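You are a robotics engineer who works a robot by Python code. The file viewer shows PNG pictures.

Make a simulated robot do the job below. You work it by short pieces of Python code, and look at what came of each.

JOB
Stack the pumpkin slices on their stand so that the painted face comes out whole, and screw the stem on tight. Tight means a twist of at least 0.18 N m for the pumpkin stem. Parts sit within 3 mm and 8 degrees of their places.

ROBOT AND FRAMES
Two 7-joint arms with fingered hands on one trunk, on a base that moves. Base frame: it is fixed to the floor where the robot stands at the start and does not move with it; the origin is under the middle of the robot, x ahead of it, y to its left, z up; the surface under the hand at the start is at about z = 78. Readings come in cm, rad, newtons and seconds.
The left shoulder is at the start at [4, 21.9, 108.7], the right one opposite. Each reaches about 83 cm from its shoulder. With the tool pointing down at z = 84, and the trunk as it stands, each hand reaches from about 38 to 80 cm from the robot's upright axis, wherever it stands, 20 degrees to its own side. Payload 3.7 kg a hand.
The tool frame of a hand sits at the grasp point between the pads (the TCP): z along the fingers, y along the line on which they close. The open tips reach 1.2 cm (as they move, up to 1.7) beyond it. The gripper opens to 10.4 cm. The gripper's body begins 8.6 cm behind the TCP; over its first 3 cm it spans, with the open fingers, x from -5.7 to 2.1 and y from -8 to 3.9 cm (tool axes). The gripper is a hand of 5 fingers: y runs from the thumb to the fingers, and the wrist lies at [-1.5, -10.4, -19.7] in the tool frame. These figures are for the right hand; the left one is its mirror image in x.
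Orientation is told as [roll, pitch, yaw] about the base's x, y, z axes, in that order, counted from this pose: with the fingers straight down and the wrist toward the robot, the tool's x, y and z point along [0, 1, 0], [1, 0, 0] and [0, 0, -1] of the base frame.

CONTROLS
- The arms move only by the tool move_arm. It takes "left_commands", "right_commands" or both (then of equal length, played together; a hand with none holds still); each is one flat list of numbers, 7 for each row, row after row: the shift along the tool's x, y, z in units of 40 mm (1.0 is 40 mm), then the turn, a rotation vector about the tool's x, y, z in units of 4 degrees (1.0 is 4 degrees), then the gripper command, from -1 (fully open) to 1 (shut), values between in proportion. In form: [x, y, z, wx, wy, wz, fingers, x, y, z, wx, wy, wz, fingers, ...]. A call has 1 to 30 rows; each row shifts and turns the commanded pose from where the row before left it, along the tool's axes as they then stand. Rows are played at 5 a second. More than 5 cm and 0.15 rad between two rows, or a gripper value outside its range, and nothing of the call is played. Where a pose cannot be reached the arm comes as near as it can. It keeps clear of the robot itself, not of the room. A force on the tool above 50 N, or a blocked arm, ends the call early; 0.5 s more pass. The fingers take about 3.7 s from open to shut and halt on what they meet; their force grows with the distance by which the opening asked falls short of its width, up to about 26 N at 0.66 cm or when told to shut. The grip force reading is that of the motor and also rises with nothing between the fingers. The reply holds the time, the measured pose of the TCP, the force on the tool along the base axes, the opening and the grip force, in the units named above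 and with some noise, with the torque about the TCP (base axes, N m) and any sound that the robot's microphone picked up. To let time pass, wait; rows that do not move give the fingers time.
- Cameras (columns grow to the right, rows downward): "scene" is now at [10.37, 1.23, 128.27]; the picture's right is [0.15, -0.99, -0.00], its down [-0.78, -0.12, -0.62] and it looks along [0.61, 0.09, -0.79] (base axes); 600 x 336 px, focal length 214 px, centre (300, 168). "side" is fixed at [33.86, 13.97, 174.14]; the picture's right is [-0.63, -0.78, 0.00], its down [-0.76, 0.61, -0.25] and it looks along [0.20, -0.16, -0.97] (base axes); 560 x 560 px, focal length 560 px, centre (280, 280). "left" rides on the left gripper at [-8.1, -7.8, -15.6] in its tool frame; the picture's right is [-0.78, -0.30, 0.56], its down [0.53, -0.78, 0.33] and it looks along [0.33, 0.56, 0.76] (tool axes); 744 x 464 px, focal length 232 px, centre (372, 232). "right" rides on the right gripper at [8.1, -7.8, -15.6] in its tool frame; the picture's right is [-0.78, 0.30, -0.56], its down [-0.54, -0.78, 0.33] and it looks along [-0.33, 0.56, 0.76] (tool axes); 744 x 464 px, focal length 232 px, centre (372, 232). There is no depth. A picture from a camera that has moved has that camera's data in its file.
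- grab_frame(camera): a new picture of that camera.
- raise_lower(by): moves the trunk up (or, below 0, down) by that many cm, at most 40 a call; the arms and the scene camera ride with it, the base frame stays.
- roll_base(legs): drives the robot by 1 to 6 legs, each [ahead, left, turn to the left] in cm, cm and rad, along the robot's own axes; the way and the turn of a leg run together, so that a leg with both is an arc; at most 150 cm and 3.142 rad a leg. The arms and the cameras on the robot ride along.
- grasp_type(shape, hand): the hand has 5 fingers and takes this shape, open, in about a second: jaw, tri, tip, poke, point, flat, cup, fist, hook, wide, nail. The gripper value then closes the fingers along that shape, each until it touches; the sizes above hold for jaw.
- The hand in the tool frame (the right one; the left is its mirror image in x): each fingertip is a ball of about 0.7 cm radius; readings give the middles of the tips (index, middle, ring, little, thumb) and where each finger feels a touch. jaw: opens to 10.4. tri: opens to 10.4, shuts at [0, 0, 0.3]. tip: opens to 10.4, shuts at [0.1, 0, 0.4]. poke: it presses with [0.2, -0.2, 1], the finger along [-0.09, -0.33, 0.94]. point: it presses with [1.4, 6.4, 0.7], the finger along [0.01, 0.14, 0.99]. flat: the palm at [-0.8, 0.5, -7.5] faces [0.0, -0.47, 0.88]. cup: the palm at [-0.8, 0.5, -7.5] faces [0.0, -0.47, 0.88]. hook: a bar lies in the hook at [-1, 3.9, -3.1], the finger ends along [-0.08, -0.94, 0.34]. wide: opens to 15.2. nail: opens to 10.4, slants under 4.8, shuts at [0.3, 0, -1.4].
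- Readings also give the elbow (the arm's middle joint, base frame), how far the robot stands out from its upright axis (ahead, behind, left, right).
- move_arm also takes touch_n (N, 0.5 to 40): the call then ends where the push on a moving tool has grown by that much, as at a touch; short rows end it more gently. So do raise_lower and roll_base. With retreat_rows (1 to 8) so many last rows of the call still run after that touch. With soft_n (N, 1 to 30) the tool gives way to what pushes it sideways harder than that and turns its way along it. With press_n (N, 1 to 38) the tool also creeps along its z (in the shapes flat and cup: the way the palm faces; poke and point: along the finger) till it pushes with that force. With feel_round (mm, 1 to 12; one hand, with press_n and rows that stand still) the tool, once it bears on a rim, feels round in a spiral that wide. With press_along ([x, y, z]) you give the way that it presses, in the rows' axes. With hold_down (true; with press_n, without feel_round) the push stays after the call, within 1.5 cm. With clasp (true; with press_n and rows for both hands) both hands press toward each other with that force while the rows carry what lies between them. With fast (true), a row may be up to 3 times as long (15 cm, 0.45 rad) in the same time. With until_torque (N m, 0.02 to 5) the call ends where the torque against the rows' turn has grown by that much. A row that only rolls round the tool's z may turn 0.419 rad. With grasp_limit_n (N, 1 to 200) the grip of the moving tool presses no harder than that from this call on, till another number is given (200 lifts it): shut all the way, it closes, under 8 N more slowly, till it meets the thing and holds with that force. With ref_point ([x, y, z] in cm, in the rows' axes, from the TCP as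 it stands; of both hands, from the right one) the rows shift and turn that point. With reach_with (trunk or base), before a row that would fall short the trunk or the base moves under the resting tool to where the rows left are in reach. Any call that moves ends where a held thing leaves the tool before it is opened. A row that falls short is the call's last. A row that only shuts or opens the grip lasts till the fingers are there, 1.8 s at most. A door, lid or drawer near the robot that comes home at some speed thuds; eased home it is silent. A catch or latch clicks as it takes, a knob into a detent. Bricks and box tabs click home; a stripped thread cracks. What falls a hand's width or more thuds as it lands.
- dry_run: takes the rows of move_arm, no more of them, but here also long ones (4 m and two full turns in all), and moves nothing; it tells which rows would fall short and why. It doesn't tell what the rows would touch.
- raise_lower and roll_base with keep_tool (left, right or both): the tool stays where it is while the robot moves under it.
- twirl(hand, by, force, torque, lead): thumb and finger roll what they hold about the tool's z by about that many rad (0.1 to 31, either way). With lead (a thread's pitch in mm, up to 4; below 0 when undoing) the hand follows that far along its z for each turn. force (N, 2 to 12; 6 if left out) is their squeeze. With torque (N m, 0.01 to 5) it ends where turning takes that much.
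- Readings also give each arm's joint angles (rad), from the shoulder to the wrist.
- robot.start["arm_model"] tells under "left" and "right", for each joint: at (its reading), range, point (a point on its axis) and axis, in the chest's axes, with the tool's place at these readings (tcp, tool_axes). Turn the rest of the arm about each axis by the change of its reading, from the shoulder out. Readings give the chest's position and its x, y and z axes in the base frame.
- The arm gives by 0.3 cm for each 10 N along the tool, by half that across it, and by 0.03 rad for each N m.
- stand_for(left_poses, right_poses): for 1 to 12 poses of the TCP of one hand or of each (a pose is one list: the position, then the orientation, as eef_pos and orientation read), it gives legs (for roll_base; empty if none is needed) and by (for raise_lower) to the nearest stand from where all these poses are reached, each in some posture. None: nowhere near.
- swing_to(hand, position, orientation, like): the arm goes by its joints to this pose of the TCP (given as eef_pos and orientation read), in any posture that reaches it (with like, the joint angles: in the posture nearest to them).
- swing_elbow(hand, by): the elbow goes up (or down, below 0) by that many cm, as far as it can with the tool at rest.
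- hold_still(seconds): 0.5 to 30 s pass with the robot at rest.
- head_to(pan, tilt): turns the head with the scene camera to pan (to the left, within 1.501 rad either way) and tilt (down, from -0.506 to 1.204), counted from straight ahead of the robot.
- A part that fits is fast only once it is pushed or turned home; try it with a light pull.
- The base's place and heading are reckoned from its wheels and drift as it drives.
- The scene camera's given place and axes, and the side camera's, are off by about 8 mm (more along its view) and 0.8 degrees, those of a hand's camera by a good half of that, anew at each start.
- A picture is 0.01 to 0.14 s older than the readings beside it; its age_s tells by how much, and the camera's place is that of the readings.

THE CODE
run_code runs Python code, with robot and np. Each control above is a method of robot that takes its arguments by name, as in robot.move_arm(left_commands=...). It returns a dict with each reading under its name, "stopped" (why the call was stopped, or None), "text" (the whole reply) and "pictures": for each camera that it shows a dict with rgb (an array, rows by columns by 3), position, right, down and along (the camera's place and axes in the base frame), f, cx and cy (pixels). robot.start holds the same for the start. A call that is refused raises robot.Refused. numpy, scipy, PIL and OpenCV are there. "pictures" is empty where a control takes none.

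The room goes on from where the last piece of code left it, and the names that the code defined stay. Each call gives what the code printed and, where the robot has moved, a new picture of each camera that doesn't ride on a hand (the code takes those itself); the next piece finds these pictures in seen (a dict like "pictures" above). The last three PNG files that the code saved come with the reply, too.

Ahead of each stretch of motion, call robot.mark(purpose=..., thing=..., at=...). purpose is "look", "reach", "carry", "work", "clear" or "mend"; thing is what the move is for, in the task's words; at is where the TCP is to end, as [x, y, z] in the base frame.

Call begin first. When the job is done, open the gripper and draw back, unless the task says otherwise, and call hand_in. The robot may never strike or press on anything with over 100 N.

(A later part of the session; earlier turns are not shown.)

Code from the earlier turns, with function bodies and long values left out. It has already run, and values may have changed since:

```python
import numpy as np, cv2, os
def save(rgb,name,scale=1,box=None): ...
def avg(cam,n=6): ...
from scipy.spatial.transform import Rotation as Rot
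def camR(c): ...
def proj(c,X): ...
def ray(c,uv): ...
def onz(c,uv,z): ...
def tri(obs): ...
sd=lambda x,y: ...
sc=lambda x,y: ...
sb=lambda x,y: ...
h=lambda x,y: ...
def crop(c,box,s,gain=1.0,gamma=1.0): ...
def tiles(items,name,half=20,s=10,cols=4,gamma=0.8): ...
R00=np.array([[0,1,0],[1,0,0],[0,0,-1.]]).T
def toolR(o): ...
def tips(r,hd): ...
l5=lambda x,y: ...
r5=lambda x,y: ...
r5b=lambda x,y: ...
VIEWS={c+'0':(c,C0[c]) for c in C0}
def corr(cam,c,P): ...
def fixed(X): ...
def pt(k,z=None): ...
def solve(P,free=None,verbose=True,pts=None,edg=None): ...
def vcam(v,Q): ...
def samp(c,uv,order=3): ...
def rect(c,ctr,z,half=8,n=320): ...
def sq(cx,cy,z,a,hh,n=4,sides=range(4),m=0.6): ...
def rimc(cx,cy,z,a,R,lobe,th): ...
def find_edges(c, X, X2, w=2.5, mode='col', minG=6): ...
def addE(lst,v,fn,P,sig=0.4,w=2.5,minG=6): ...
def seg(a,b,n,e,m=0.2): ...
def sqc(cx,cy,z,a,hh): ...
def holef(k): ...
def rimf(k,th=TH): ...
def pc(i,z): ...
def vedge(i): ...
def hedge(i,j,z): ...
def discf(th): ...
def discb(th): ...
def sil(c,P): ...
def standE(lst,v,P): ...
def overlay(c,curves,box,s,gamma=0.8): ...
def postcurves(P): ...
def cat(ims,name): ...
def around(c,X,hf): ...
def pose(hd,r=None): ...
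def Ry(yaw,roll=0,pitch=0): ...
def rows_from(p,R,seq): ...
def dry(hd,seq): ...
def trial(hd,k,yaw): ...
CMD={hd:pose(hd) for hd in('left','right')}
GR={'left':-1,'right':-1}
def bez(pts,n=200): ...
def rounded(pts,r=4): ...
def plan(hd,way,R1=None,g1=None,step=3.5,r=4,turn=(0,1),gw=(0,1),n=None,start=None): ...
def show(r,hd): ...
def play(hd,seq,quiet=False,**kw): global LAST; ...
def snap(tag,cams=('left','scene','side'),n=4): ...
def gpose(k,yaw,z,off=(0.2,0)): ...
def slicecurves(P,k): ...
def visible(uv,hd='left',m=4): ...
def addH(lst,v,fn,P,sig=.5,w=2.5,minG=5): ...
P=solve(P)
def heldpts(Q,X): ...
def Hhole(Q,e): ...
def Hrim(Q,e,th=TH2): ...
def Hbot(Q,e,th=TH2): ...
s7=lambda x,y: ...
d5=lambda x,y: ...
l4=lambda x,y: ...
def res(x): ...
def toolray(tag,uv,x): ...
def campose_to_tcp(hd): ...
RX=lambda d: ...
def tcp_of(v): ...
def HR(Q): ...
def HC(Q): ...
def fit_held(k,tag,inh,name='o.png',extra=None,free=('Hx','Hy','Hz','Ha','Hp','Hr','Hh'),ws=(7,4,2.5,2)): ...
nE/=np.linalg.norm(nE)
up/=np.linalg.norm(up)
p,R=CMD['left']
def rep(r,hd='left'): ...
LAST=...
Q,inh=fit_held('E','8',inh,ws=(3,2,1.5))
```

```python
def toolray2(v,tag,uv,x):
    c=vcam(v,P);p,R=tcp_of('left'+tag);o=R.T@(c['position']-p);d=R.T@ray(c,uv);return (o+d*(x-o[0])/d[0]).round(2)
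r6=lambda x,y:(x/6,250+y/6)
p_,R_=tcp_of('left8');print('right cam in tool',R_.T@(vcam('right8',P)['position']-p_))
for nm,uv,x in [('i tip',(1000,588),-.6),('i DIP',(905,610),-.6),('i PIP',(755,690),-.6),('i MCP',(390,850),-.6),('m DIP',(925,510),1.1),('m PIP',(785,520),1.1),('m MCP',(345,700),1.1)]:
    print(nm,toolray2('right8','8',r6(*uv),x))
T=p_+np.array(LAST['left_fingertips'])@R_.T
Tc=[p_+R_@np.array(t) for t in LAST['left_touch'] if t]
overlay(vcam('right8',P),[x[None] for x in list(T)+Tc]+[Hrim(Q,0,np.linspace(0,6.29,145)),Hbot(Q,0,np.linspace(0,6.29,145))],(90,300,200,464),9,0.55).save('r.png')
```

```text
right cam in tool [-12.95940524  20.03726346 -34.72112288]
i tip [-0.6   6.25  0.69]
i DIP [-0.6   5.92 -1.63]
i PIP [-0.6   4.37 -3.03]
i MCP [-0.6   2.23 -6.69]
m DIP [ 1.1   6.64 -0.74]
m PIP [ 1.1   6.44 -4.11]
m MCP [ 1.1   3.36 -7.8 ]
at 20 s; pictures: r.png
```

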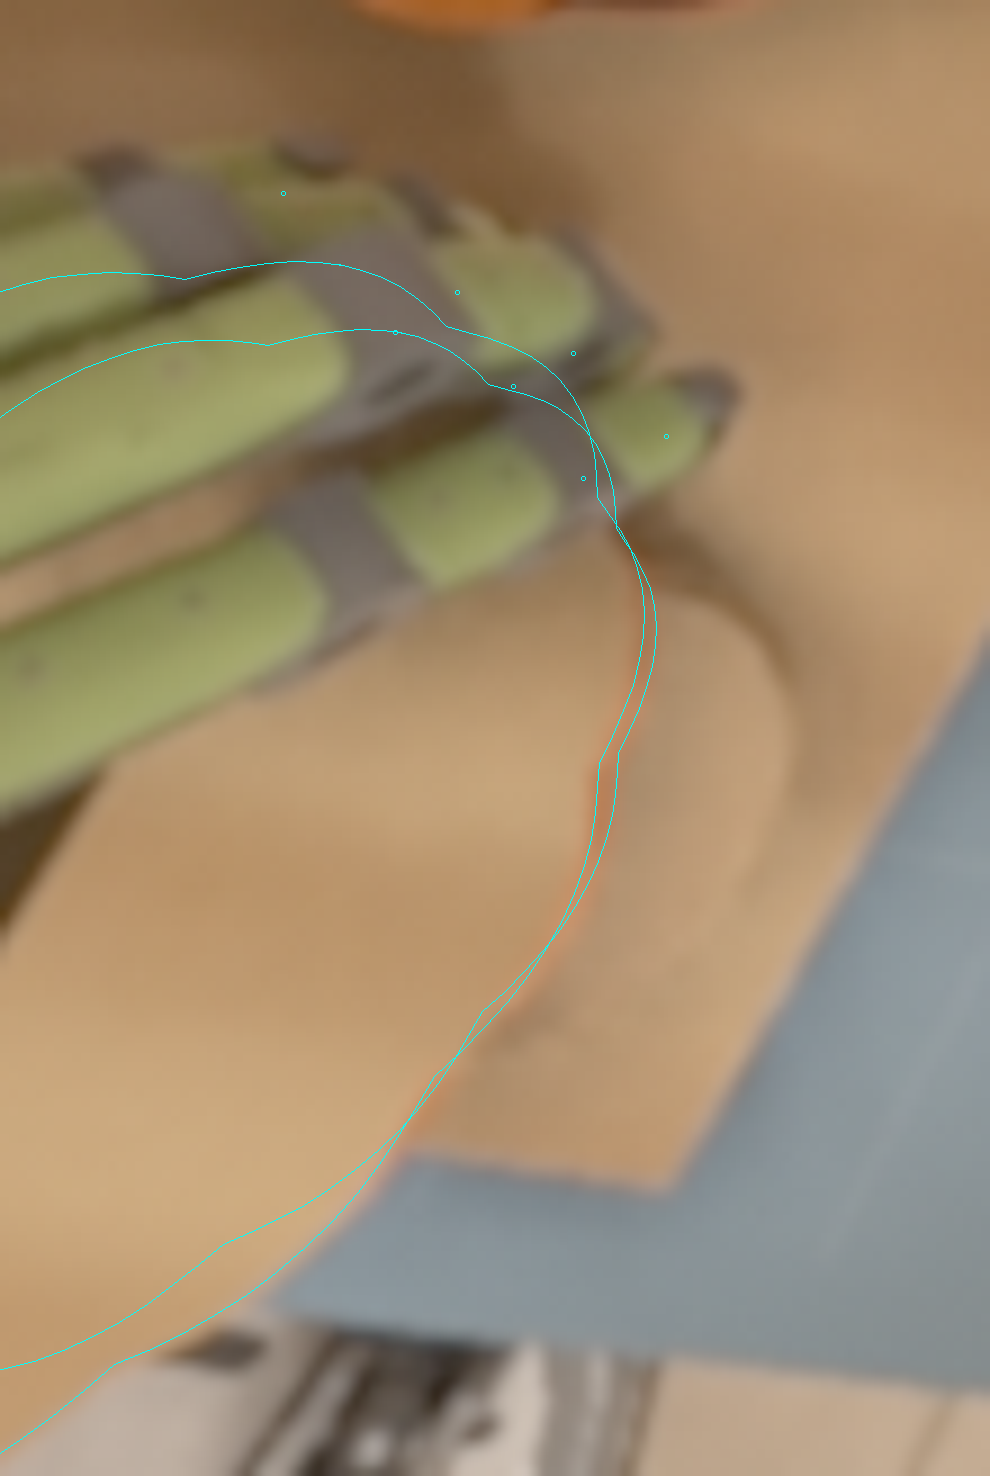

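```python
nE=HR(Q)[:,2];up=np.array([0,0,1.])-nE*nE[2];up/=np.linalg.norm(up)
p,R=CMD['left'];GR['left']=-0.3
seq=plan('left',[p+nE*0.35+up*0.1],n=5);seq+=[seq[-1]]*3
r=play('left',seq,quiet=True);rep(r)
snap('9',('left',))
Q,inh=fit_held('E','9',inh,ws=(6,3,2,1.5))
```

```text
t 22.2 None tcp [34.29, -7.91, 82.57] F [-0.02, 0.07, -1.37] Ftool [ 0.5 -0.4  1.2] Ttool [-0.03 -0.05 -0.03] gap 11.79 grip 5.7
  tips [[-0.57, 6.2, 0.06], [1.12, 5.97, 0.28], [2.8, 5.64, 0.07], [4.34, 5.53, -1.74], [-0.02, -6.92, -0.58]]
  touch [[-0.63, 5.62, -0.34], [1.11, 5.49, -0.13], [2.57, 5.11, -0.5], None, [0.04, -6.22, -1.61]]
rms 0.7954264245108026 80
Hx=34.110±0.023, Hy=-7.282±0.008, Hz=83.308±0.027, Ha=0.157±0.006, Hp=-0.047±0.004, Hr=-0.332±0.005, Hh=0.898±0.006
tcp [34.29 -8.01 82.57] top centre in tool [ 0.35 -0.21 -0.97] rel yaw,pitch,roll [32.6  5.7  0.5] world [  9.   -2.7 -19. ] bottom [34.2  -7.93 81.42]
at 22 s; pictures: scene, side, o.png
```

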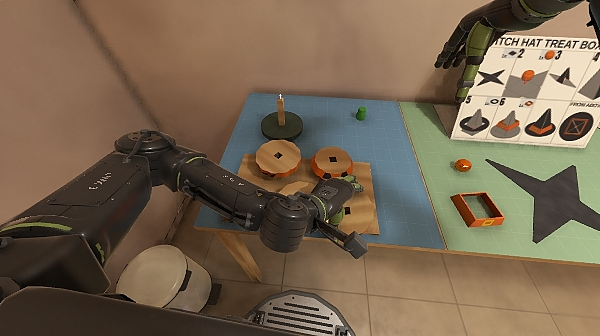

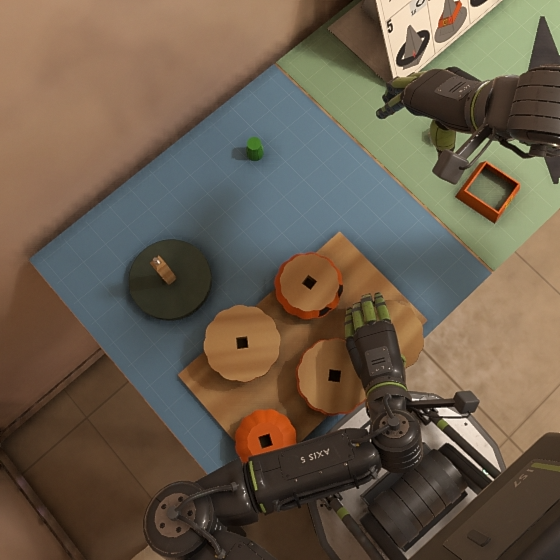

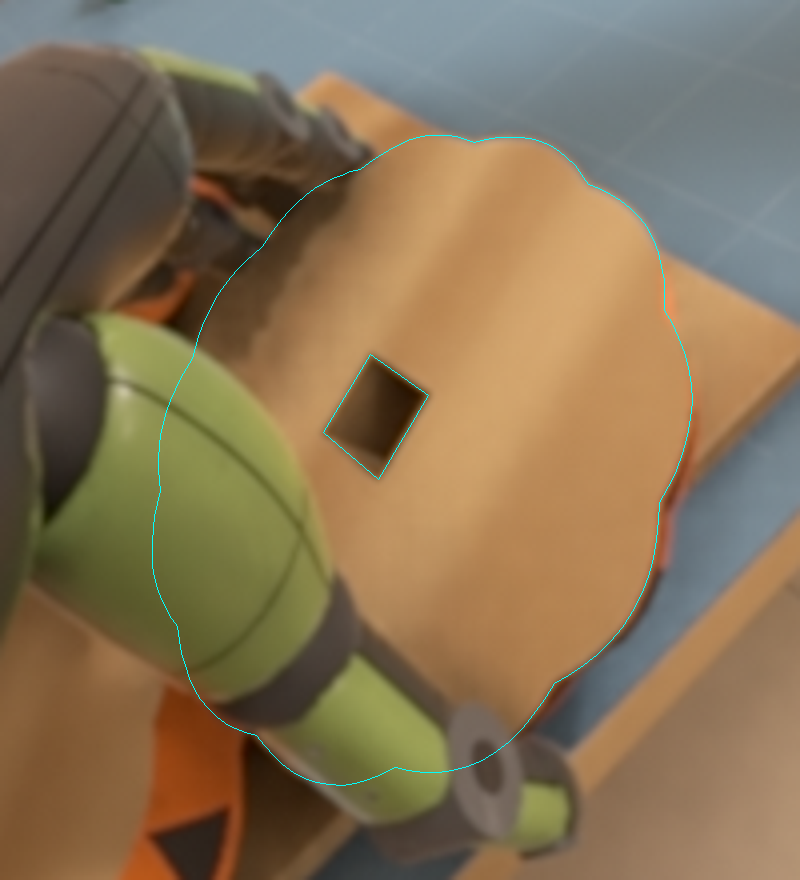

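```python
p,R=CMD['left']
Rlev=Rot.from_euler('z',Q['Ha']).as_matrix()@inh[1].T
print(np.degrees(Rot.from_matrix(Rlev@R00.T).as_euler('xyz')))
p1=p+up*3.7
seq=plan('left',[p1,p1+[0.6,-0.4,1.2]],Rlev,r=0.8,turn=(.68,1),n=16)
r=play('left',seq,quiet=True);rep(r)
snap('10',('left','side','scene'))
Q,inh=fit_held('E','10',inh,ws=(6,3,2,1.5))
```

```text
[ -0.54883355  -5.65918912 -23.61936511]
t 25.7 None tcp [35.32, -11.69, 84.92] F [0.1, -1.6, -0.6] Ftool [-1.4  0.7  0.7] Ttool [0.01 0.01 0.  ] gap 11.71 grip 5.5
  tips [[-0.6, 6.12, 0.16], [1.12, 5.97, 0.28], [2.8, 5.64, 0.07], [4.34, 5.53, -1.74], [0.02, -6.84, -0.49]]
  touch [[-0.52, 5.65, 0.35], [1.1, 5.65, -0.07], [2.57, 5.24, -0.79], None, [0.14, -6.09, -1.57]]
rms 0.5932160384687987 71
Hx=35.141±0.018, Hy=-11.432±0.008, Hz=85.601±0.027, Ha=0.164±0.005, Hp=-0.091±0.005, Hr=0.288±0.007, Hh=0.901±0.005
tcp [ 35.22 -11.89  84.91] top centre in tool [ 0.39 -0.19 -0.71] rel yaw,pitch,roll [30.4  7.2 17.6] world [ 9.4 -5.2 16.5] bottom [ 35.32 -10.87  83.69]
at 26 s; pictures: scene, side, o.png
```

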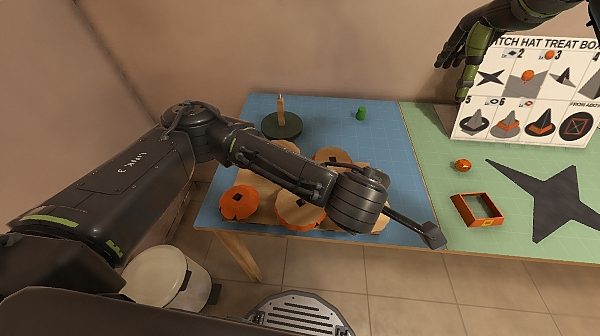

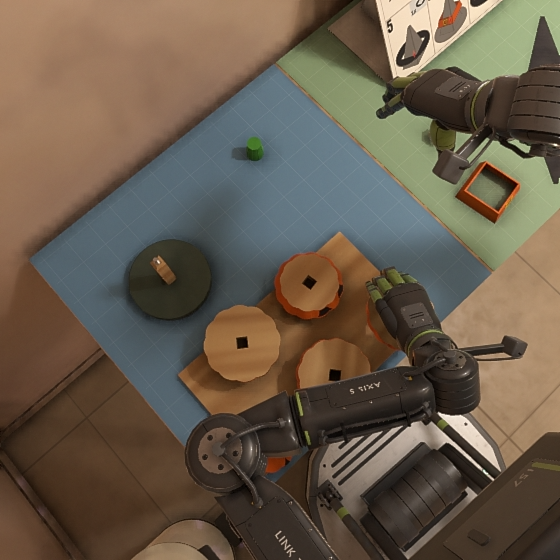

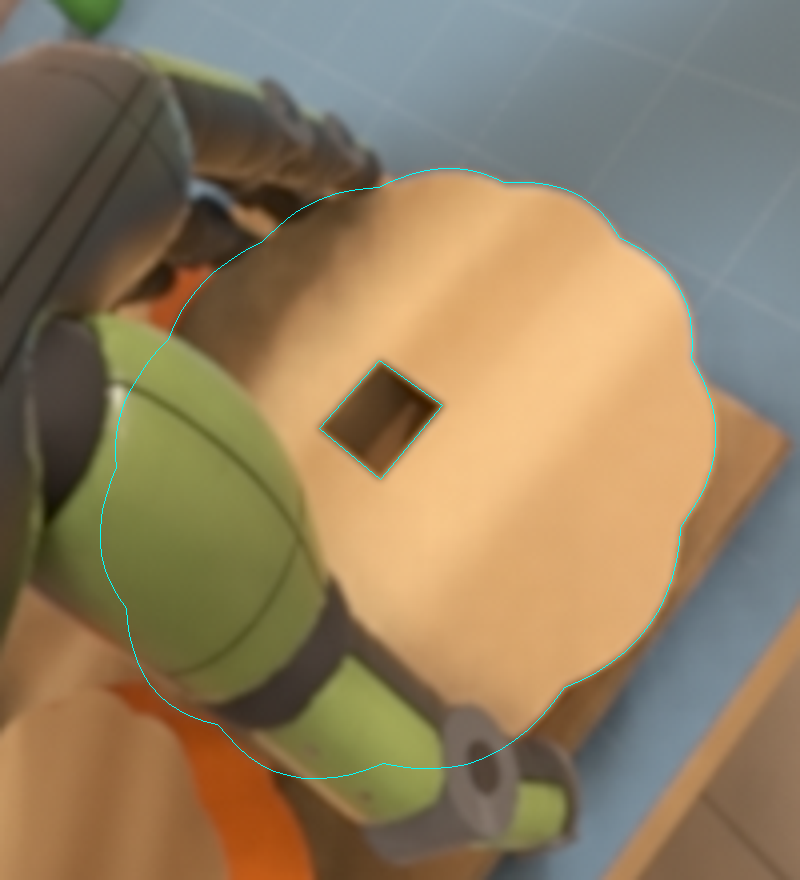

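```python
p,R=CMD['left']
seq=plan('left',[p+[0,-0.15,-0.85]],n=3);seq+=[seq[-1]]*2
r=play('left',seq,quiet=True);rep(r)
snap('11',('left',))
Q,inh=fit_held('E','11',inh,ws=(6,3,2,1.5))
```

```text
t 26.9 None tcp [35.31, -11.83, 84.14] F [-0.02, -0.43, -1.22] Ftool [-0.4  0.   1.2] Ttool [-0.02 -0.01 -0.01] gap 11.71 grip 6.2
  tips [[-0.6, 6.12, 0.16], [1.12, 5.97, 0.28], [2.8, 5.64, 0.07], [4.34, 5.53, -1.74], [0.02, -6.84, -0.49]]
  touch [[-0.54, 5.57, 0.26], [1.04, 5.66, -0.11], [2.6, 5.19, -0.85], None, [0.18, -6.07, -1.64]]
rms 0.46039783783769384 83
Hx=35.187±0.017, Hy=-11.384±0.007, Hz=84.740±0.026, Ha=0.167±0.005, Hp=-0.081±0.004, Hr=0.309±0.004, Hh=0.896±0.005
tcp [ 35.29 -11.84  84.02] top centre in tool [ 0.37 -0.2  -0.75] rel yaw,pitch,roll [30.3  8.3 18.7] world [ 9.6 -4.7 17.7] bottom [ 35.35 -10.78  82.84]
at 27 s; pictures: scene, side, o.png
```

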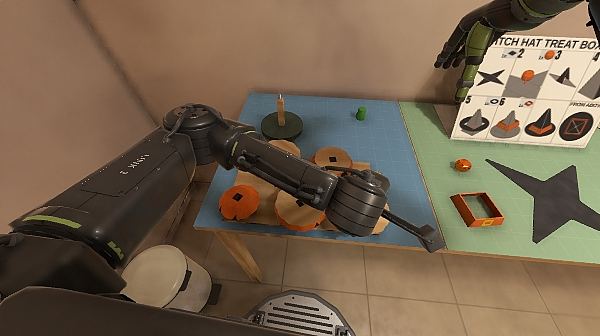

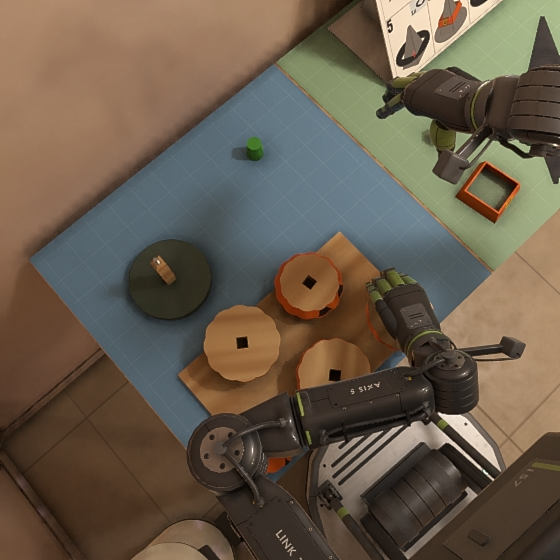

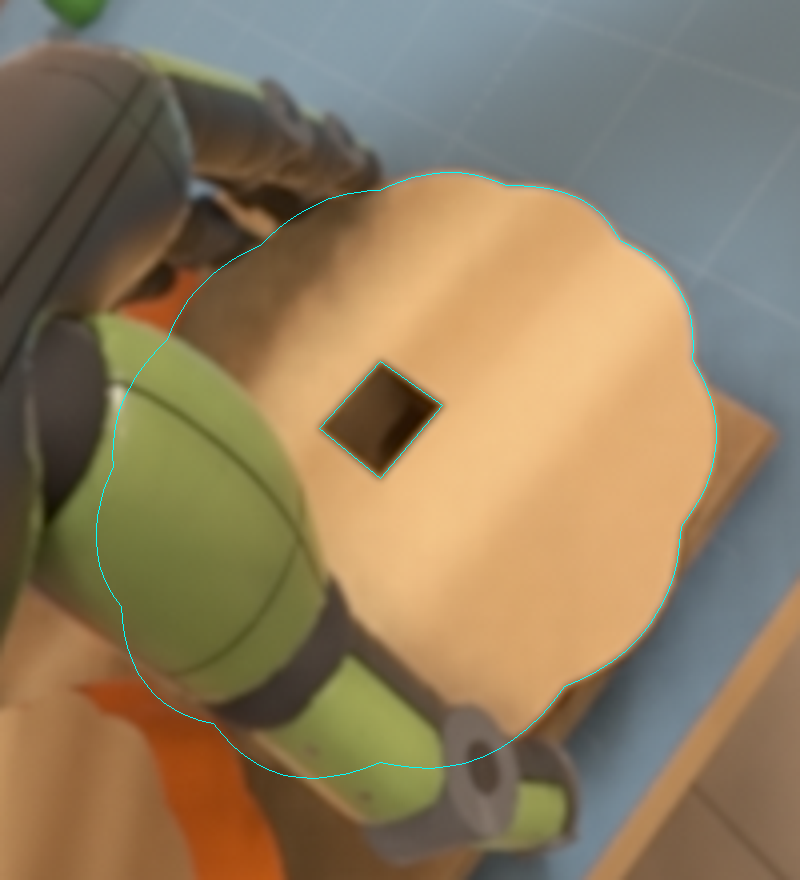

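```python
for i,d in enumerate([[0,-0.25,-0.65],[0,0,-0.55]]):
    p,R=CMD['left']
    seq=plan('left',[p+d],n=2);seq+=[seq[-1]]*3
    r=play('left',seq,quiet=True);rep(r)
    snap('12',('left',),3)
    Q,inh=fit_held('E','12',inh,ws=(7,4,2,1.5))
    if r['stopped'] or r['left_mean force'][2]>8: break
```

```text
t 28.0 None tcp [35.28, -12.22, 83.66] F [0.08, -0.02, 0.08] Ftool [ 0.   0.1 -0.1] Ttool [-0.04 -0.    0.01] gap 11.71 grip 5.9
  tips [[-0.6, 6.12, 0.16], [1.12, 5.97, 0.28], [2.8, 5.64, 0.07], [4.34, 5.53, -1.74], [0.02, -6.84, -0.49]]
  touch [[-0.45, 5.55, 0.28], [1.12, 5.57, -0.07], [2.64, 5.17, -0.74], None, [0.15, -6.11, -1.54]]
rms 0.46169056520820106 80
Hx=35.015±0.018, Hy=-11.792±0.007, Hz=84.357±0.026, Ha=0.167±0.005, Hp=-0.072±0.004, Hr=0.281±0.004, Hh=0.897±0.005
tcp [ 35.12 -12.24  83.61] top centre in tool [ 0.37 -0.2  -0.77] rel yaw,pitch,roll [30.7  8.1 16.9] world [ 9.6 -4.1 16.1] bottom [ 35.16 -11.24  82.44]
t 29.1 None tcp [35.46, -12.01, 82.98] F [0.21, 0.5, 1.2] Ftool [ 0.5  0.1 -1.2] Ttool [-0.01 -0.05 -0.04] gap 11.71 grip 5.9
  tips [[-0.62, 6.19, 0.1], [1.03, 6.14, 0.24], [2.8, 5.64, 0.07], [4.34, 5.53, -1.74], [0.02, -6.84, -0.49]]
  touch [[-0.55, 5.67, 0.03], [1.12, 5.7, 0.07], [2.59, 5.14, -0.4], None, [0.14, -6.16, -1.55]]
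rms 0.5756669038151628 82
Hx=35.098±0.019, Hy=-11.594±0.007, Hz=83.928±0.026, Ha=0.163±0.005, Hp=-0.001±0.004, Hr=0.104±0.004, Hh=0.900±0.006
tcp [ 35.22 -12.07  83.12] top centre in tool [ 0.38 -0.22 -0.84] rel yaw,pitch,roll [32.3  8.1  6. ] world [ 9.3 -0.   6. ] bottom [ 35.1  -11.39  81.94]
at 29 s; pictures: scene, side, o.png
```

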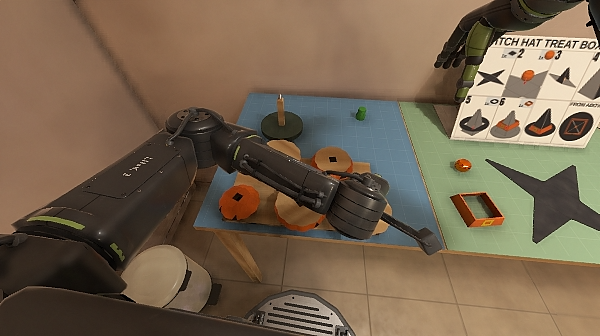

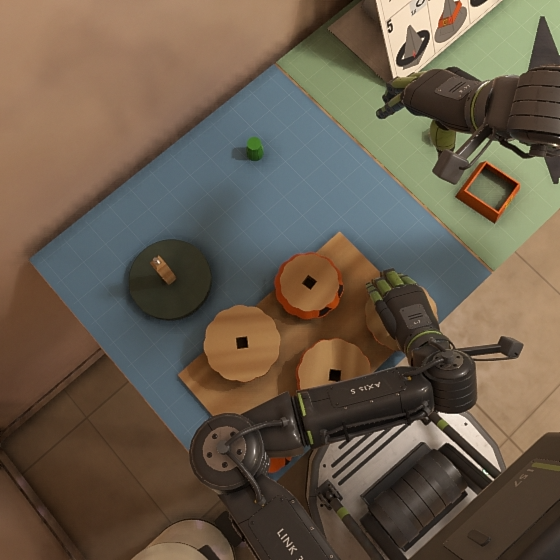

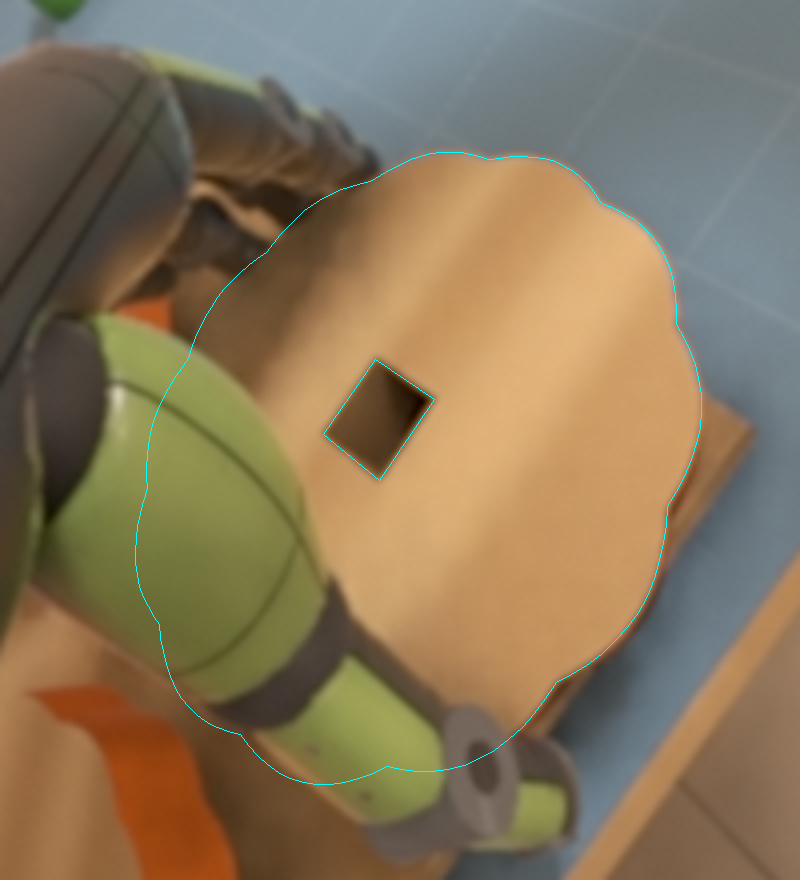

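```python
p,R=CMD['left']
seq=plan('left',[p+[0,0,-0.28]],n=2);seq+=[seq[-1]]*3
r=play('left',seq,quiet=True);rep(r)
snap('12',('left',),3);Q,inh=fit_held('E','12',inh,ws=(7,4,2,1.5))
p,R=CMD['left'];pv=np.array([0.1,-6.15,-1.55]);R2=R@RX(2.6);p2=p+R@pv-R2@pv
print('finger side moves',(p2+R2@[1,5.6,0])-(p+R@[1,5.6,0]))
seq=plan('left',[p2],R2,n=3);seq+=[seq[-1]]*3
r=play('left',seq,quiet=True);rep(r)
snap('13',('left',),3);Q,inh=fit_held('E','13',inh,ws=(7,4,2,1.5))
```

```text
t 30.2 None tcp [35.37, -12.21, 82.8] F [-0.65, 0.5, 3.03] Ftool [ 0.2 -0.5 -3.1] Ttool [-0.08 -0.04 -0.  ] gap 11.71 grip 5.8
  tips [[-0.62, 6.19, 0.1], [1.03, 6.14, 0.24], [2.8, 5.64, 0.07], [4.34, 5.53, -1.74], [0.02, -6.84, -0.49]]
  touch [[-0.55, 5.59, -0.12], [1.17, 5.59, -0.13], [2.55, 5.2, -0.34], None, [0.07, -6.11, -1.65]]
rms 0.624400479308184 82
Hx=35.130±0.021, Hy=-11.745±0.007, Hz=83.701±0.028, Ha=0.164±0.005, Hp=0.024±0.004, Hr=0.018±0.004, Hh=0.900±0.006
tcp [ 35.28 -12.22  82.79] top centre in tool [ 0.36 -0.24 -0.94] rel yaw,pitch,roll [33.1  7.6  0.8] world [9.4 1.4 1.1] bottom [ 35.08 -11.71  81.7 ]
finger side moves [-0.02916478  0.00719773 -0.5369315 ]
t 31.5 None tcp [35.32, -12.29, 82.48] F [-0.89, 1.19, 5.23] Ftool [ 0.7 -0.9 -5.3] Ttool [-0.16 -0.05 -0.01] gap 11.75 grip 5.9
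  tips [[-0.58, 6.41, 0.01], [1.07, 5.95, 0.31], [2.8, 5.64, 0.07], [4.34, 5.53, -1.74], [0.02, -6.84, -0.49]]
  touch [[-0.63, 5.64, -0.73], [1.07, 5.53, -0.03], [2.55, 5.2, -0.7], None, [0.1, -6.17, -1.68]]
rms 0.6463709934926376 83
Hx=35.133±0.019, Hy=-11.733±0.007, Hz=83.692±0.027, Ha=0.162±0.005, Hp=0.026±0.004, Hr=0.016±0.005, Hh=0.904±0.006
tcp [ 35.23 -12.22  82.57] top centre in tool [ 0.4  -0.22 -1.14] rel yaw,pitch,roll [33.2  5.5  0.8] world [9.3 1.5 0.9] bottom [ 35.08 -11.7   81.69]
at 32 s; pictures: scene, side, o.png
```

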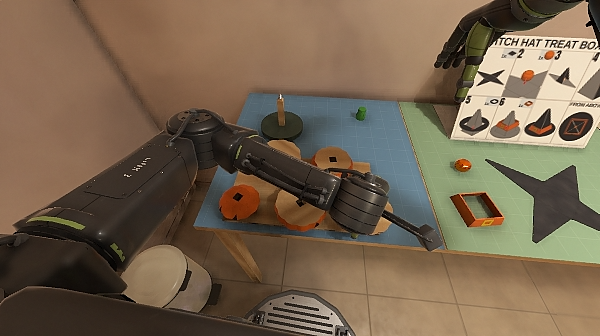

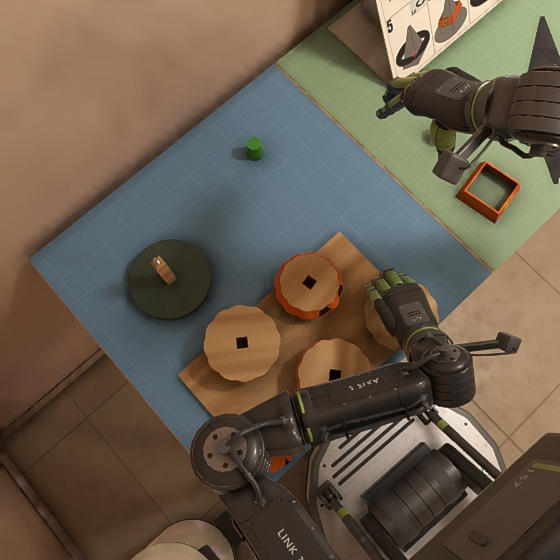

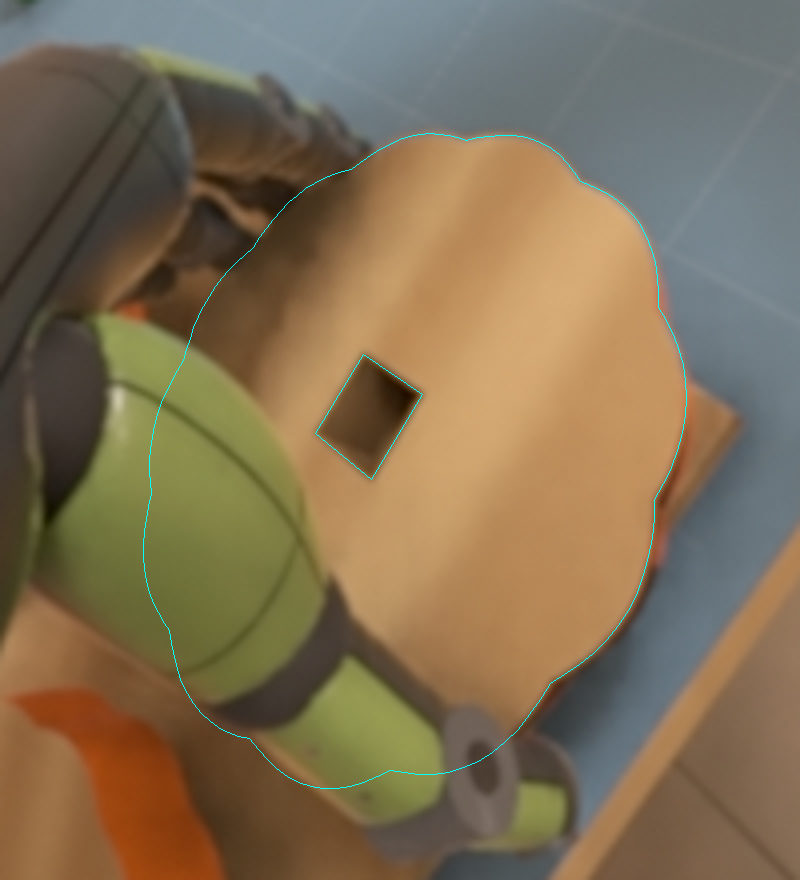

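```python
def inhand(c,e): return (np.array(c,float),R00@Rot.from_euler('zyx',e,degrees=True).as_matrix())
def tool_for(C,a,inh):
    R=Rot.from_euler('z',a).as_matrix()@inh[1].T;return np.array(C)-R@inh[0],R
def cmd_for(tag,p,R,hd='left'):
    # command that gives the measured pose p,R, given the present offset
    pm,Rm=tcp_of(hd+tag);pc_,Rc=CMD[hd];return p+(pc_-pm),R@Rm.T@Rc
want=inhand([0.3,-0.22,-0.55],[30,4.9,9])
p,R=cmd_for('13',*tool_for(HC(Q)-[0,0,0.02],Q['Ha'],want));p[2]+=0.15  # the arm gives 1.5 mm under the present 5 N
print(p,CMD['left'][0])
p0,R0=CMD['left']
r=play('left',[(p0+[0,0,0.12],R0,-0.72)]*3,quiet=True);rep(r)
seq=plan('left',[p],R,n=4)
r=play('left',seq,quiet=True);rep(r)
snap('14',('left',),3);Q,inh=fit_held('E','14',want,ws=(7,4,2,1.5))
def plane(inh,xy): n=inh[1][:,2];c=inh[0];return c[2]-(n[0]*(xy[0]-c[0])+n[1]*(xy[1]-c[1]))/n[2]
def planes(inh): print('top plane at index, middle, ring, thumb',[round(plane(inh,q),2) for q in[(-.55,5.6),(1.1,5.6),(2.55,5.15),(0,-6.15)]])
planes(inh)
```

```text
[ 35.35795566 -12.13598983  83.0495968 ] [ 35.34915256 -12.17540407  82.2772075 ]
t 32.6 None tcp [35.38, -12.21, 82.51] F [-0.34, 0.02, 0.79] Ftool [-0.1 -0.3 -0.8] Ttool [-0.    0.02  0.02] gap 13.67 grip 0.1
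  tips [[-0.59, 7.23, -0.58], [1.04, 7.12, -0.54], [2.77, 7.18, -0.81], [4.3, 6.76, -2.71], [-0.02, -7.71, -0.9]]
  touch None
t 33.8 None tcp [35.17, -11.97, 83.0] F [0.6, 0.3, 0.3] Ftool [ 0.4  0.5 -0.3] Ttool [-0.02  0.01  0.  ] gap 13.09 grip 0.0
  tips [[-0.59, 7.24, -0.52], [1.06, 7.3, -0.38], [2.79, 7.29, -0.83], [4.34, 6.66, -2.73], [-0.03, -7.35, -0.64]]
  touch None
rms 0.6022455727840033 86
Hx=35.424±0.018, Hy=-11.939±0.006, Hz=83.576±0.030, Ha=0.167±0.005, Hp=0.006±0.004, Hr=-0.010±0.005, Hh=0.895±0.006
tcp [ 35.2 -12.2  83.1] top centre in tool [ 0.25  0.15 -0.51] rel yaw,pitch,roll [30.1  4.5  8.2] world [ 9.6  0.3 -0.6] bottom [ 35.41 -11.96  81.58]
top plane at index, middle, ring, thumb [np.float64(0.04), np.float64(-0.2), np.float64(-0.45), np.float64(-0.98)]
at 34 s; pictures: scene, side, o.png
```

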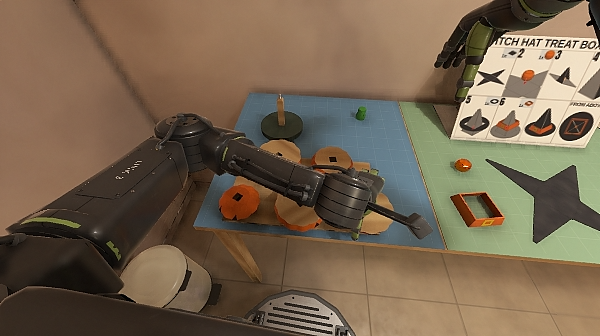

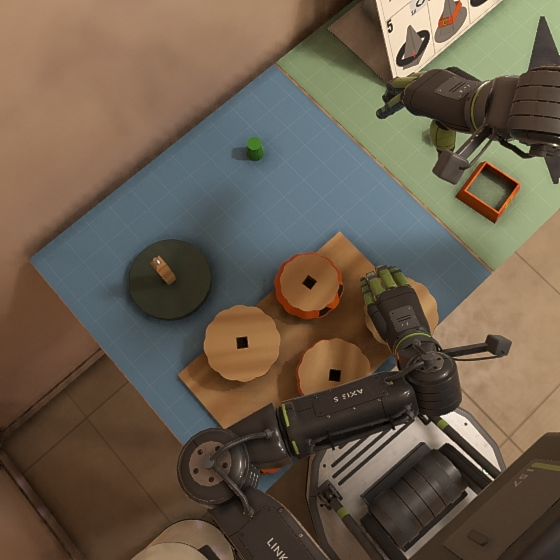

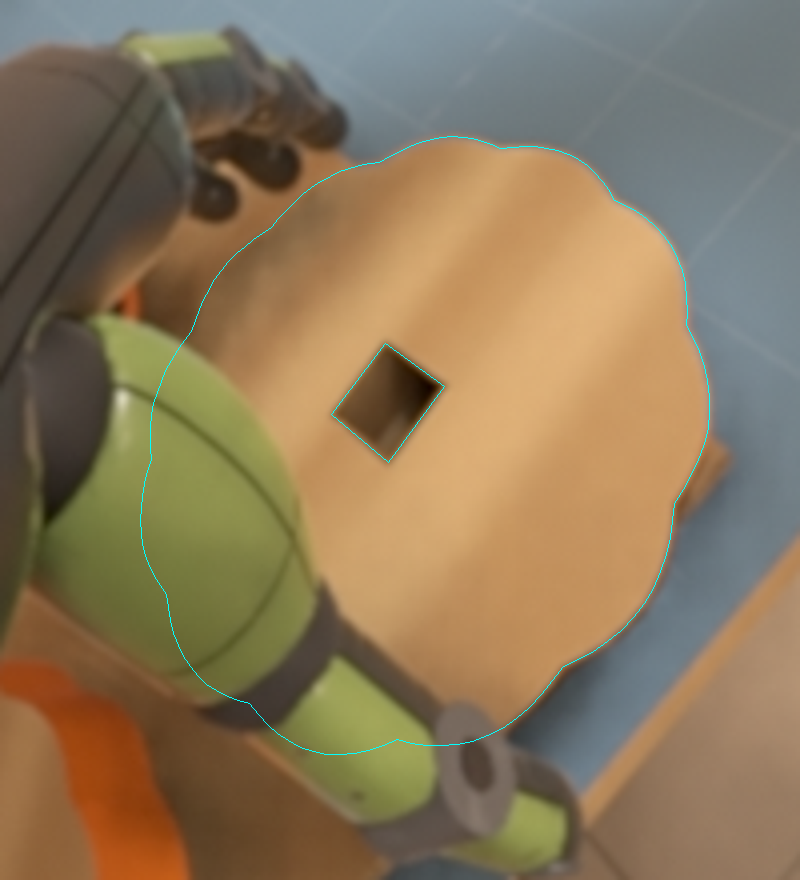

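```python
p,R=CMD['left'];d=R[:,1]*0.25;d[2]=0;p=p+d
r=play('left',[(p,R,-0.72)]+[(p,R,1)]*3,quiet=True,grasp_limit_n=6);rep(r)
snap('15',('left',),3);Q,inh=fit_held('E','15',want,ws=(7,4,2,1.5));planes(inh)
tc=r.get('left_touch')
if tc and tc[4] and (tc[0] or tc[1]):
    seq=plan('left',[p+[0,0,0.9]],n=4);seq+=[seq[-1]]*2
    r=play('left',seq,quiet=True);rep(r)
    snap('16',('left',),3);Q,inh=fit_held('E','16',inh,ws=(7,4,2,1.5));planes(inh)
```

```text
t 35.6 None tcp [35.53, -12.26, 83.05] F [-0.29, -0.04, 0.62] Ftool [-0.2 -0.2 -0.6] Ttool [ 0.    0.01 -0.01] gap 11.74 grip 5.9
  tips [[-0.58, 6.28, 0.01], [1.1, 6.26, 0.06], [2.79, 5.87, -0.05], [4.31, 5.42, -1.87], [0.06, -6.6, -0.32]]
  touch [[-0.66, 5.8, -0.01], [0.98, 5.76, -0.19], None, None, [-0.08, -6.04, -0.99]]
rms 0.5734701957405088 84
Hx=35.382±0.017, Hy=-11.952±0.006, Hz=83.617±0.029, Ha=0.172±0.005, Hp=0.016±0.004, Hr=-0.006±0.005, Hh=0.898±0.006
tcp [ 35.36 -12.26  83.16] top centre in tool [ 0.22 -0.05 -0.51] rel yaw,pitch,roll [30.3  5.2  8.3] world [ 9.9  0.9 -0.3] bottom [ 35.35 -11.96  81.62]
top plane at index, middle, ring, thumb [np.float64(0.13), np.float64(-0.11), np.float64(-0.36), np.float64(-1.04)]
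t 36.8 None tcp [35.58, -12.22, 84.01] F [0.01, 0.04, -1.34] Ftool [ 0.2 -0.1  1.3] Ttool [0.01 0.02 0.02] gap 11.74 grip 5.9
  tips [[-0.55, 6.14, 0.08], [1.1, 6.26, 0.06], [2.79, 5.87, -0.05], [4.31, 5.42, -1.87], [0.06, -6.85, -0.35]]
  touch [[-0.5, 5.73, 0.13], [1.04, 5.7, -0.05], None, None, [-0.21, -6.14, -0.99]]
rms 0.3181122331242111 83
Hx=35.397±0.015, Hy=-11.895±0.006, Hz=84.620±0.027, Ha=0.176±0.005, Hp=-0.010±0.004, Hr=0.060±0.005, Hh=0.897±0.005
tcp [ 35.44 -12.27  84.21] top centre in tool [ 0.27 -0.13 -0.47] rel yaw,pitch,roll [30.2  5.2 12.3] world [10.1 -0.6  3.5] bottom [ 35.42 -11.77  82.62]
top plane at index, middle, ring, thumb [np.float64(0.24), np.float64(-0.12), np.float64(-0.48), np.float64(-0.97)]
at 37 s; pictures: scene, side, o.png
```

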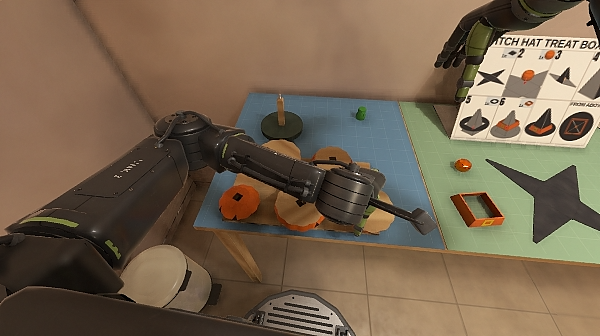

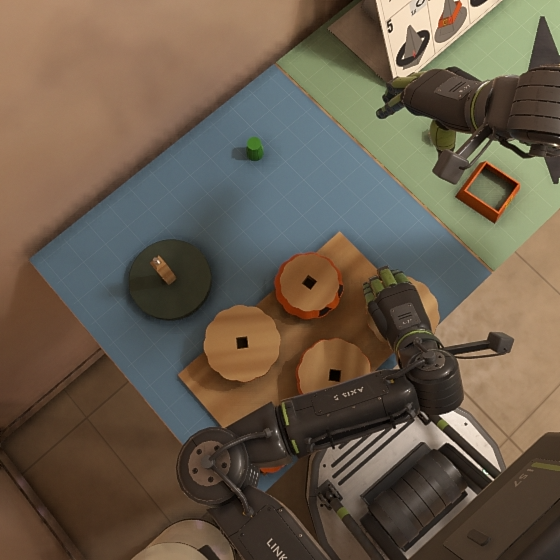

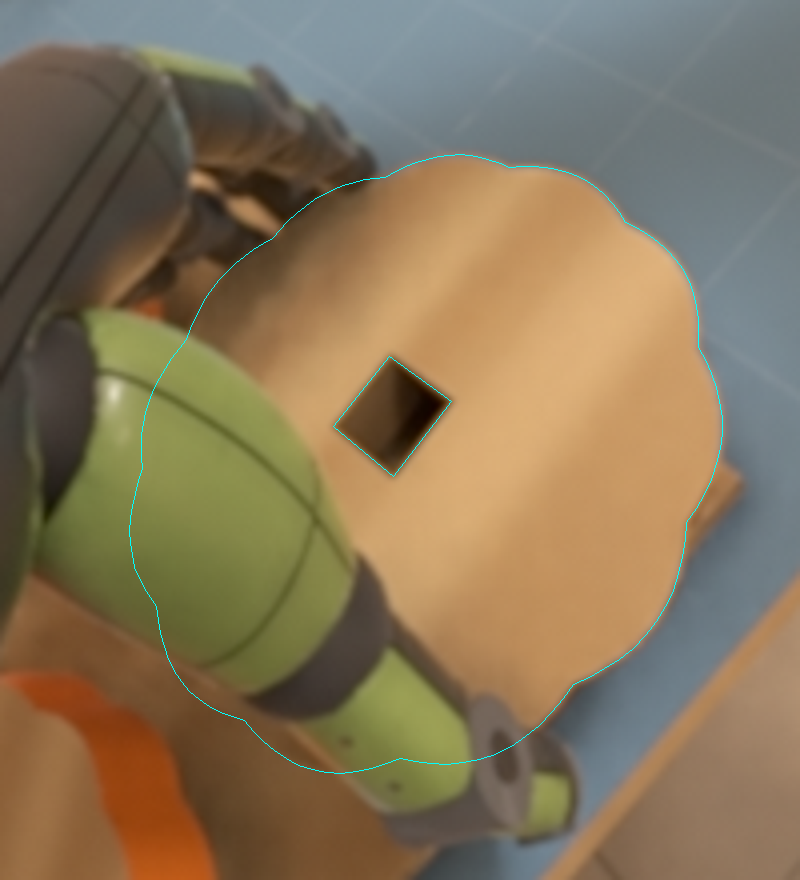

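```python
LAST=robot.hold_still(seconds=1.0);rep(LAST)
snap('17',('left',),3);Q,inh=fit_held('E','17',inh,None,ws=(7,4,2,1.5));planes(inh)
cat([crop(VIEWS['left'+t][1],(270,170,430,390),2.5) for t in('2','13','15','16','17')],'t.png')
```

```text
t 37.8 None tcp [35.58, -12.23, 83.99] F [0.15, -0.15, -0.83] Ftool [0.  0.1 0.8] Ttool [-0.02 -0.    0.02] gap 11.74 grip 5.7
  tips [[-0.55, 6.14, 0.08], [1.1, 6.26, 0.06], [2.79, 5.87, -0.05], [4.31, 5.42, -1.87], [0.06, -6.85, -0.35]]
  touch [[-0.49, 5.73, 0.14], [0.99, 5.7, -0.05], None, None, [-0.04, -6.13, -0.97]]
rms 0.31791882151885525 83
Hx=35.383±0.015, Hy=-11.909±0.006, Hz=84.599±0.027, Ha=0.176±0.005, Hp=-0.010±0.004, Hr=0.061±0.005, Hh=0.897±0.005
tcp [ 35.42 -12.28  84.19] top centre in tool [ 0.26 -0.13 -0.47] rel yaw,pitch,roll [30.2  5.2 12.4] world [10.1 -0.6  3.5] bottom [ 35.4  -11.79  82.6 ]
top plane at index, middle, ring, thumb [np.float64(0.24), np.float64(-0.12), np.float64(-0.48), np.float64(-0.97)]
at 38 s; pictures: scene, side, t.png
```

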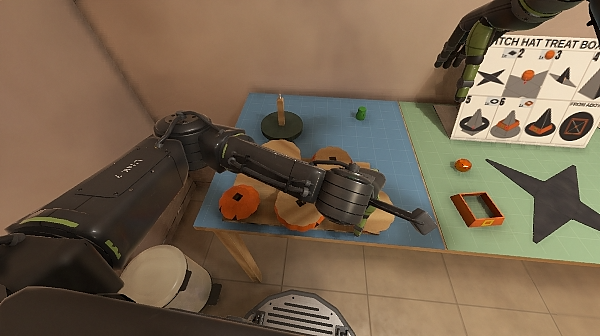

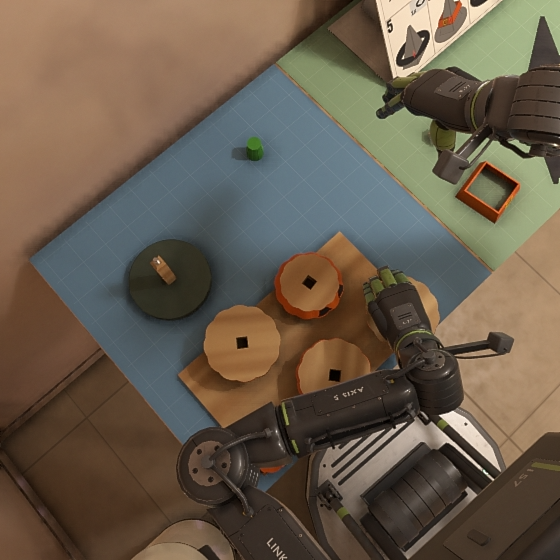

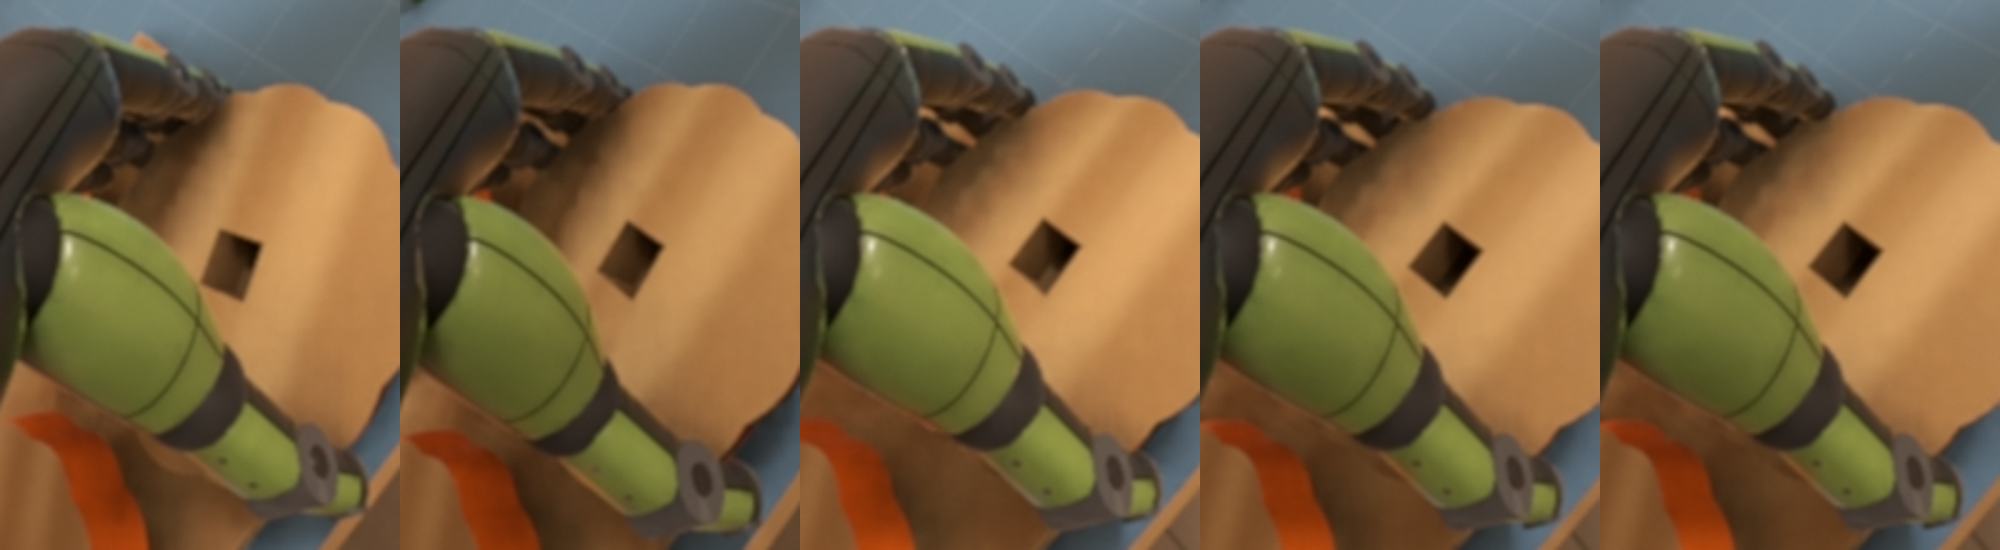

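```python
HANDPOLY=np.array([(0,590),(150,550),(250,555),(300,505),(450,420),(560,360),(600,343),(660,340),(712,385),(730,420),(700,450),(640,475),(605,490),(660,505),(705,560),(722,620),(750,660),(800,685),(835,720),(840,780),(830,815),(795,812),(720,765),(660,715),(560,640),(510,730),(425,815),(420,860),(390,928),(0,928)])/2
def carry(k,inh,tag,thing,ztop=93.9,lift=4.5,step=2.6,zseat=82):
    S=np.array([P['Sx'],P['Sy']])
    p1,R1=tool_for([*S,ztop],P['Sa'],inh);p0=CMD['left'][0]
    d=(p1-p0);d[2]=0;L=np.linalg.norm(d);d/=L
    seq=plan('left',[p0+[0,0,lift],p1-d*min(11,L*.6)+[0,0,1.0],p1],R1,r=[3,5],turn=(.12,.92),step=step)
    t=robot.dry_run(left_commands=rows_from(*CMD['left'],seq))['text'];print(p1.round(2),len(seq),t)
    print(robot.dry_run(left_commands=rows_from(*CMD['left'],[(p1,R1,1),(p1+[0,0,zseat-ztop],R1,1)]))['text'])
    if not t.startswith('every'): return
    robot.mark(purpose='carry',thing=thing,at=list(p1+[0,0,zseat-ztop]))
    r=play('left',seq,quiet=True);rep(r);return r
r=carry('E',inh,'17','bottom pumpkin slice',zseat=81.8)
snap('18',('left','right','side','scene'),4)
Q,inh=fit_held('E','18',inh,ws=(7,4,2,1.5));planes(inh)
def heldcurves(Q): 
    t=np.linspace(0,2*np.pi,145);return [Hrim(Q,0,t),Hbot(Q,0,t),heldpts(Q,sqc(0,0,0,0,.9)[[0,1,2,3,0]])]
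overlay(vcam('right18',P),heldcurves(Q)+postcurves(P),(0,0,230,190),6).save('r.png')
cat([overlay(vcam('side18',P),heldcurves(Q)+postcurves(P),(100,205,230,335),6),overlay(vcam('scene18',P),heldcurves(Q)+postcurves(P),(245,60,325,150),8)],'s.png')
```

```text
[65.35 13.9  93.51] 23 every row is in reach
left fingertips at the last pose, as now bent (base frame): [[70.5, 10.5, 94.2], [71.4, 12.0, 93.9], [71.8, 13.6, 93.6], [72.2, 15.5, 95.0], [59.3, 17.0, 93.3]]
every row is in reach
left fingertips at the last pose, as now bent (base frame): [[70.6, 10.5, 82.1], [71.4, 11.9, 81.8], [71.9, 13.6, 81.5], [72.2, 15.5, 82.9], [59.3, 17.0, 81.2]]
t 42.7 None tcp [65.39, 14.0, 93.68] F [0.2, 0.2, -1.4] Ftool [ 0.6 -0.   1.3] Ttool [ 0.03 -0.03  0.  ] gap 11.74 grip 6.3
  tips [[-0.55, 6.14, 0.08], [1.1, 6.26, 0.06], [2.79, 5.87, -0.05], [4.31, 5.42, -1.87], [0.06, -6.85, -0.35]]
  touch [[-0.48, 5.74, 0.07], [1.05, 5.66, -0.09], None, None, [-0.08, -6.13, -0.97]]
rms 0.39511898702655945 70
Hx=65.246±0.016, Hy=14.316±0.008, Hz=94.132±0.029, Ha=0.055±0.005, Hp=-0.011±0.006, Hr=-0.002±0.005, Hh=0.917±0.006
tcp [65.24 13.92 93.76] top centre in tool [ 0.27 -0.14 -0.45] rel yaw,pitch,roll [30.1  4.9 12.4] world [ 3.1 -0.6 -0.1] bottom [65.27 14.31 92.13]
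top plane at index, middle, ring, thumb [np.float64(0.23), np.float64(-0.14), np.float64(-0.49), np.float64(-0.92)]
at 43 s; pictures: scene, side, o.png, r.png, s.png
```

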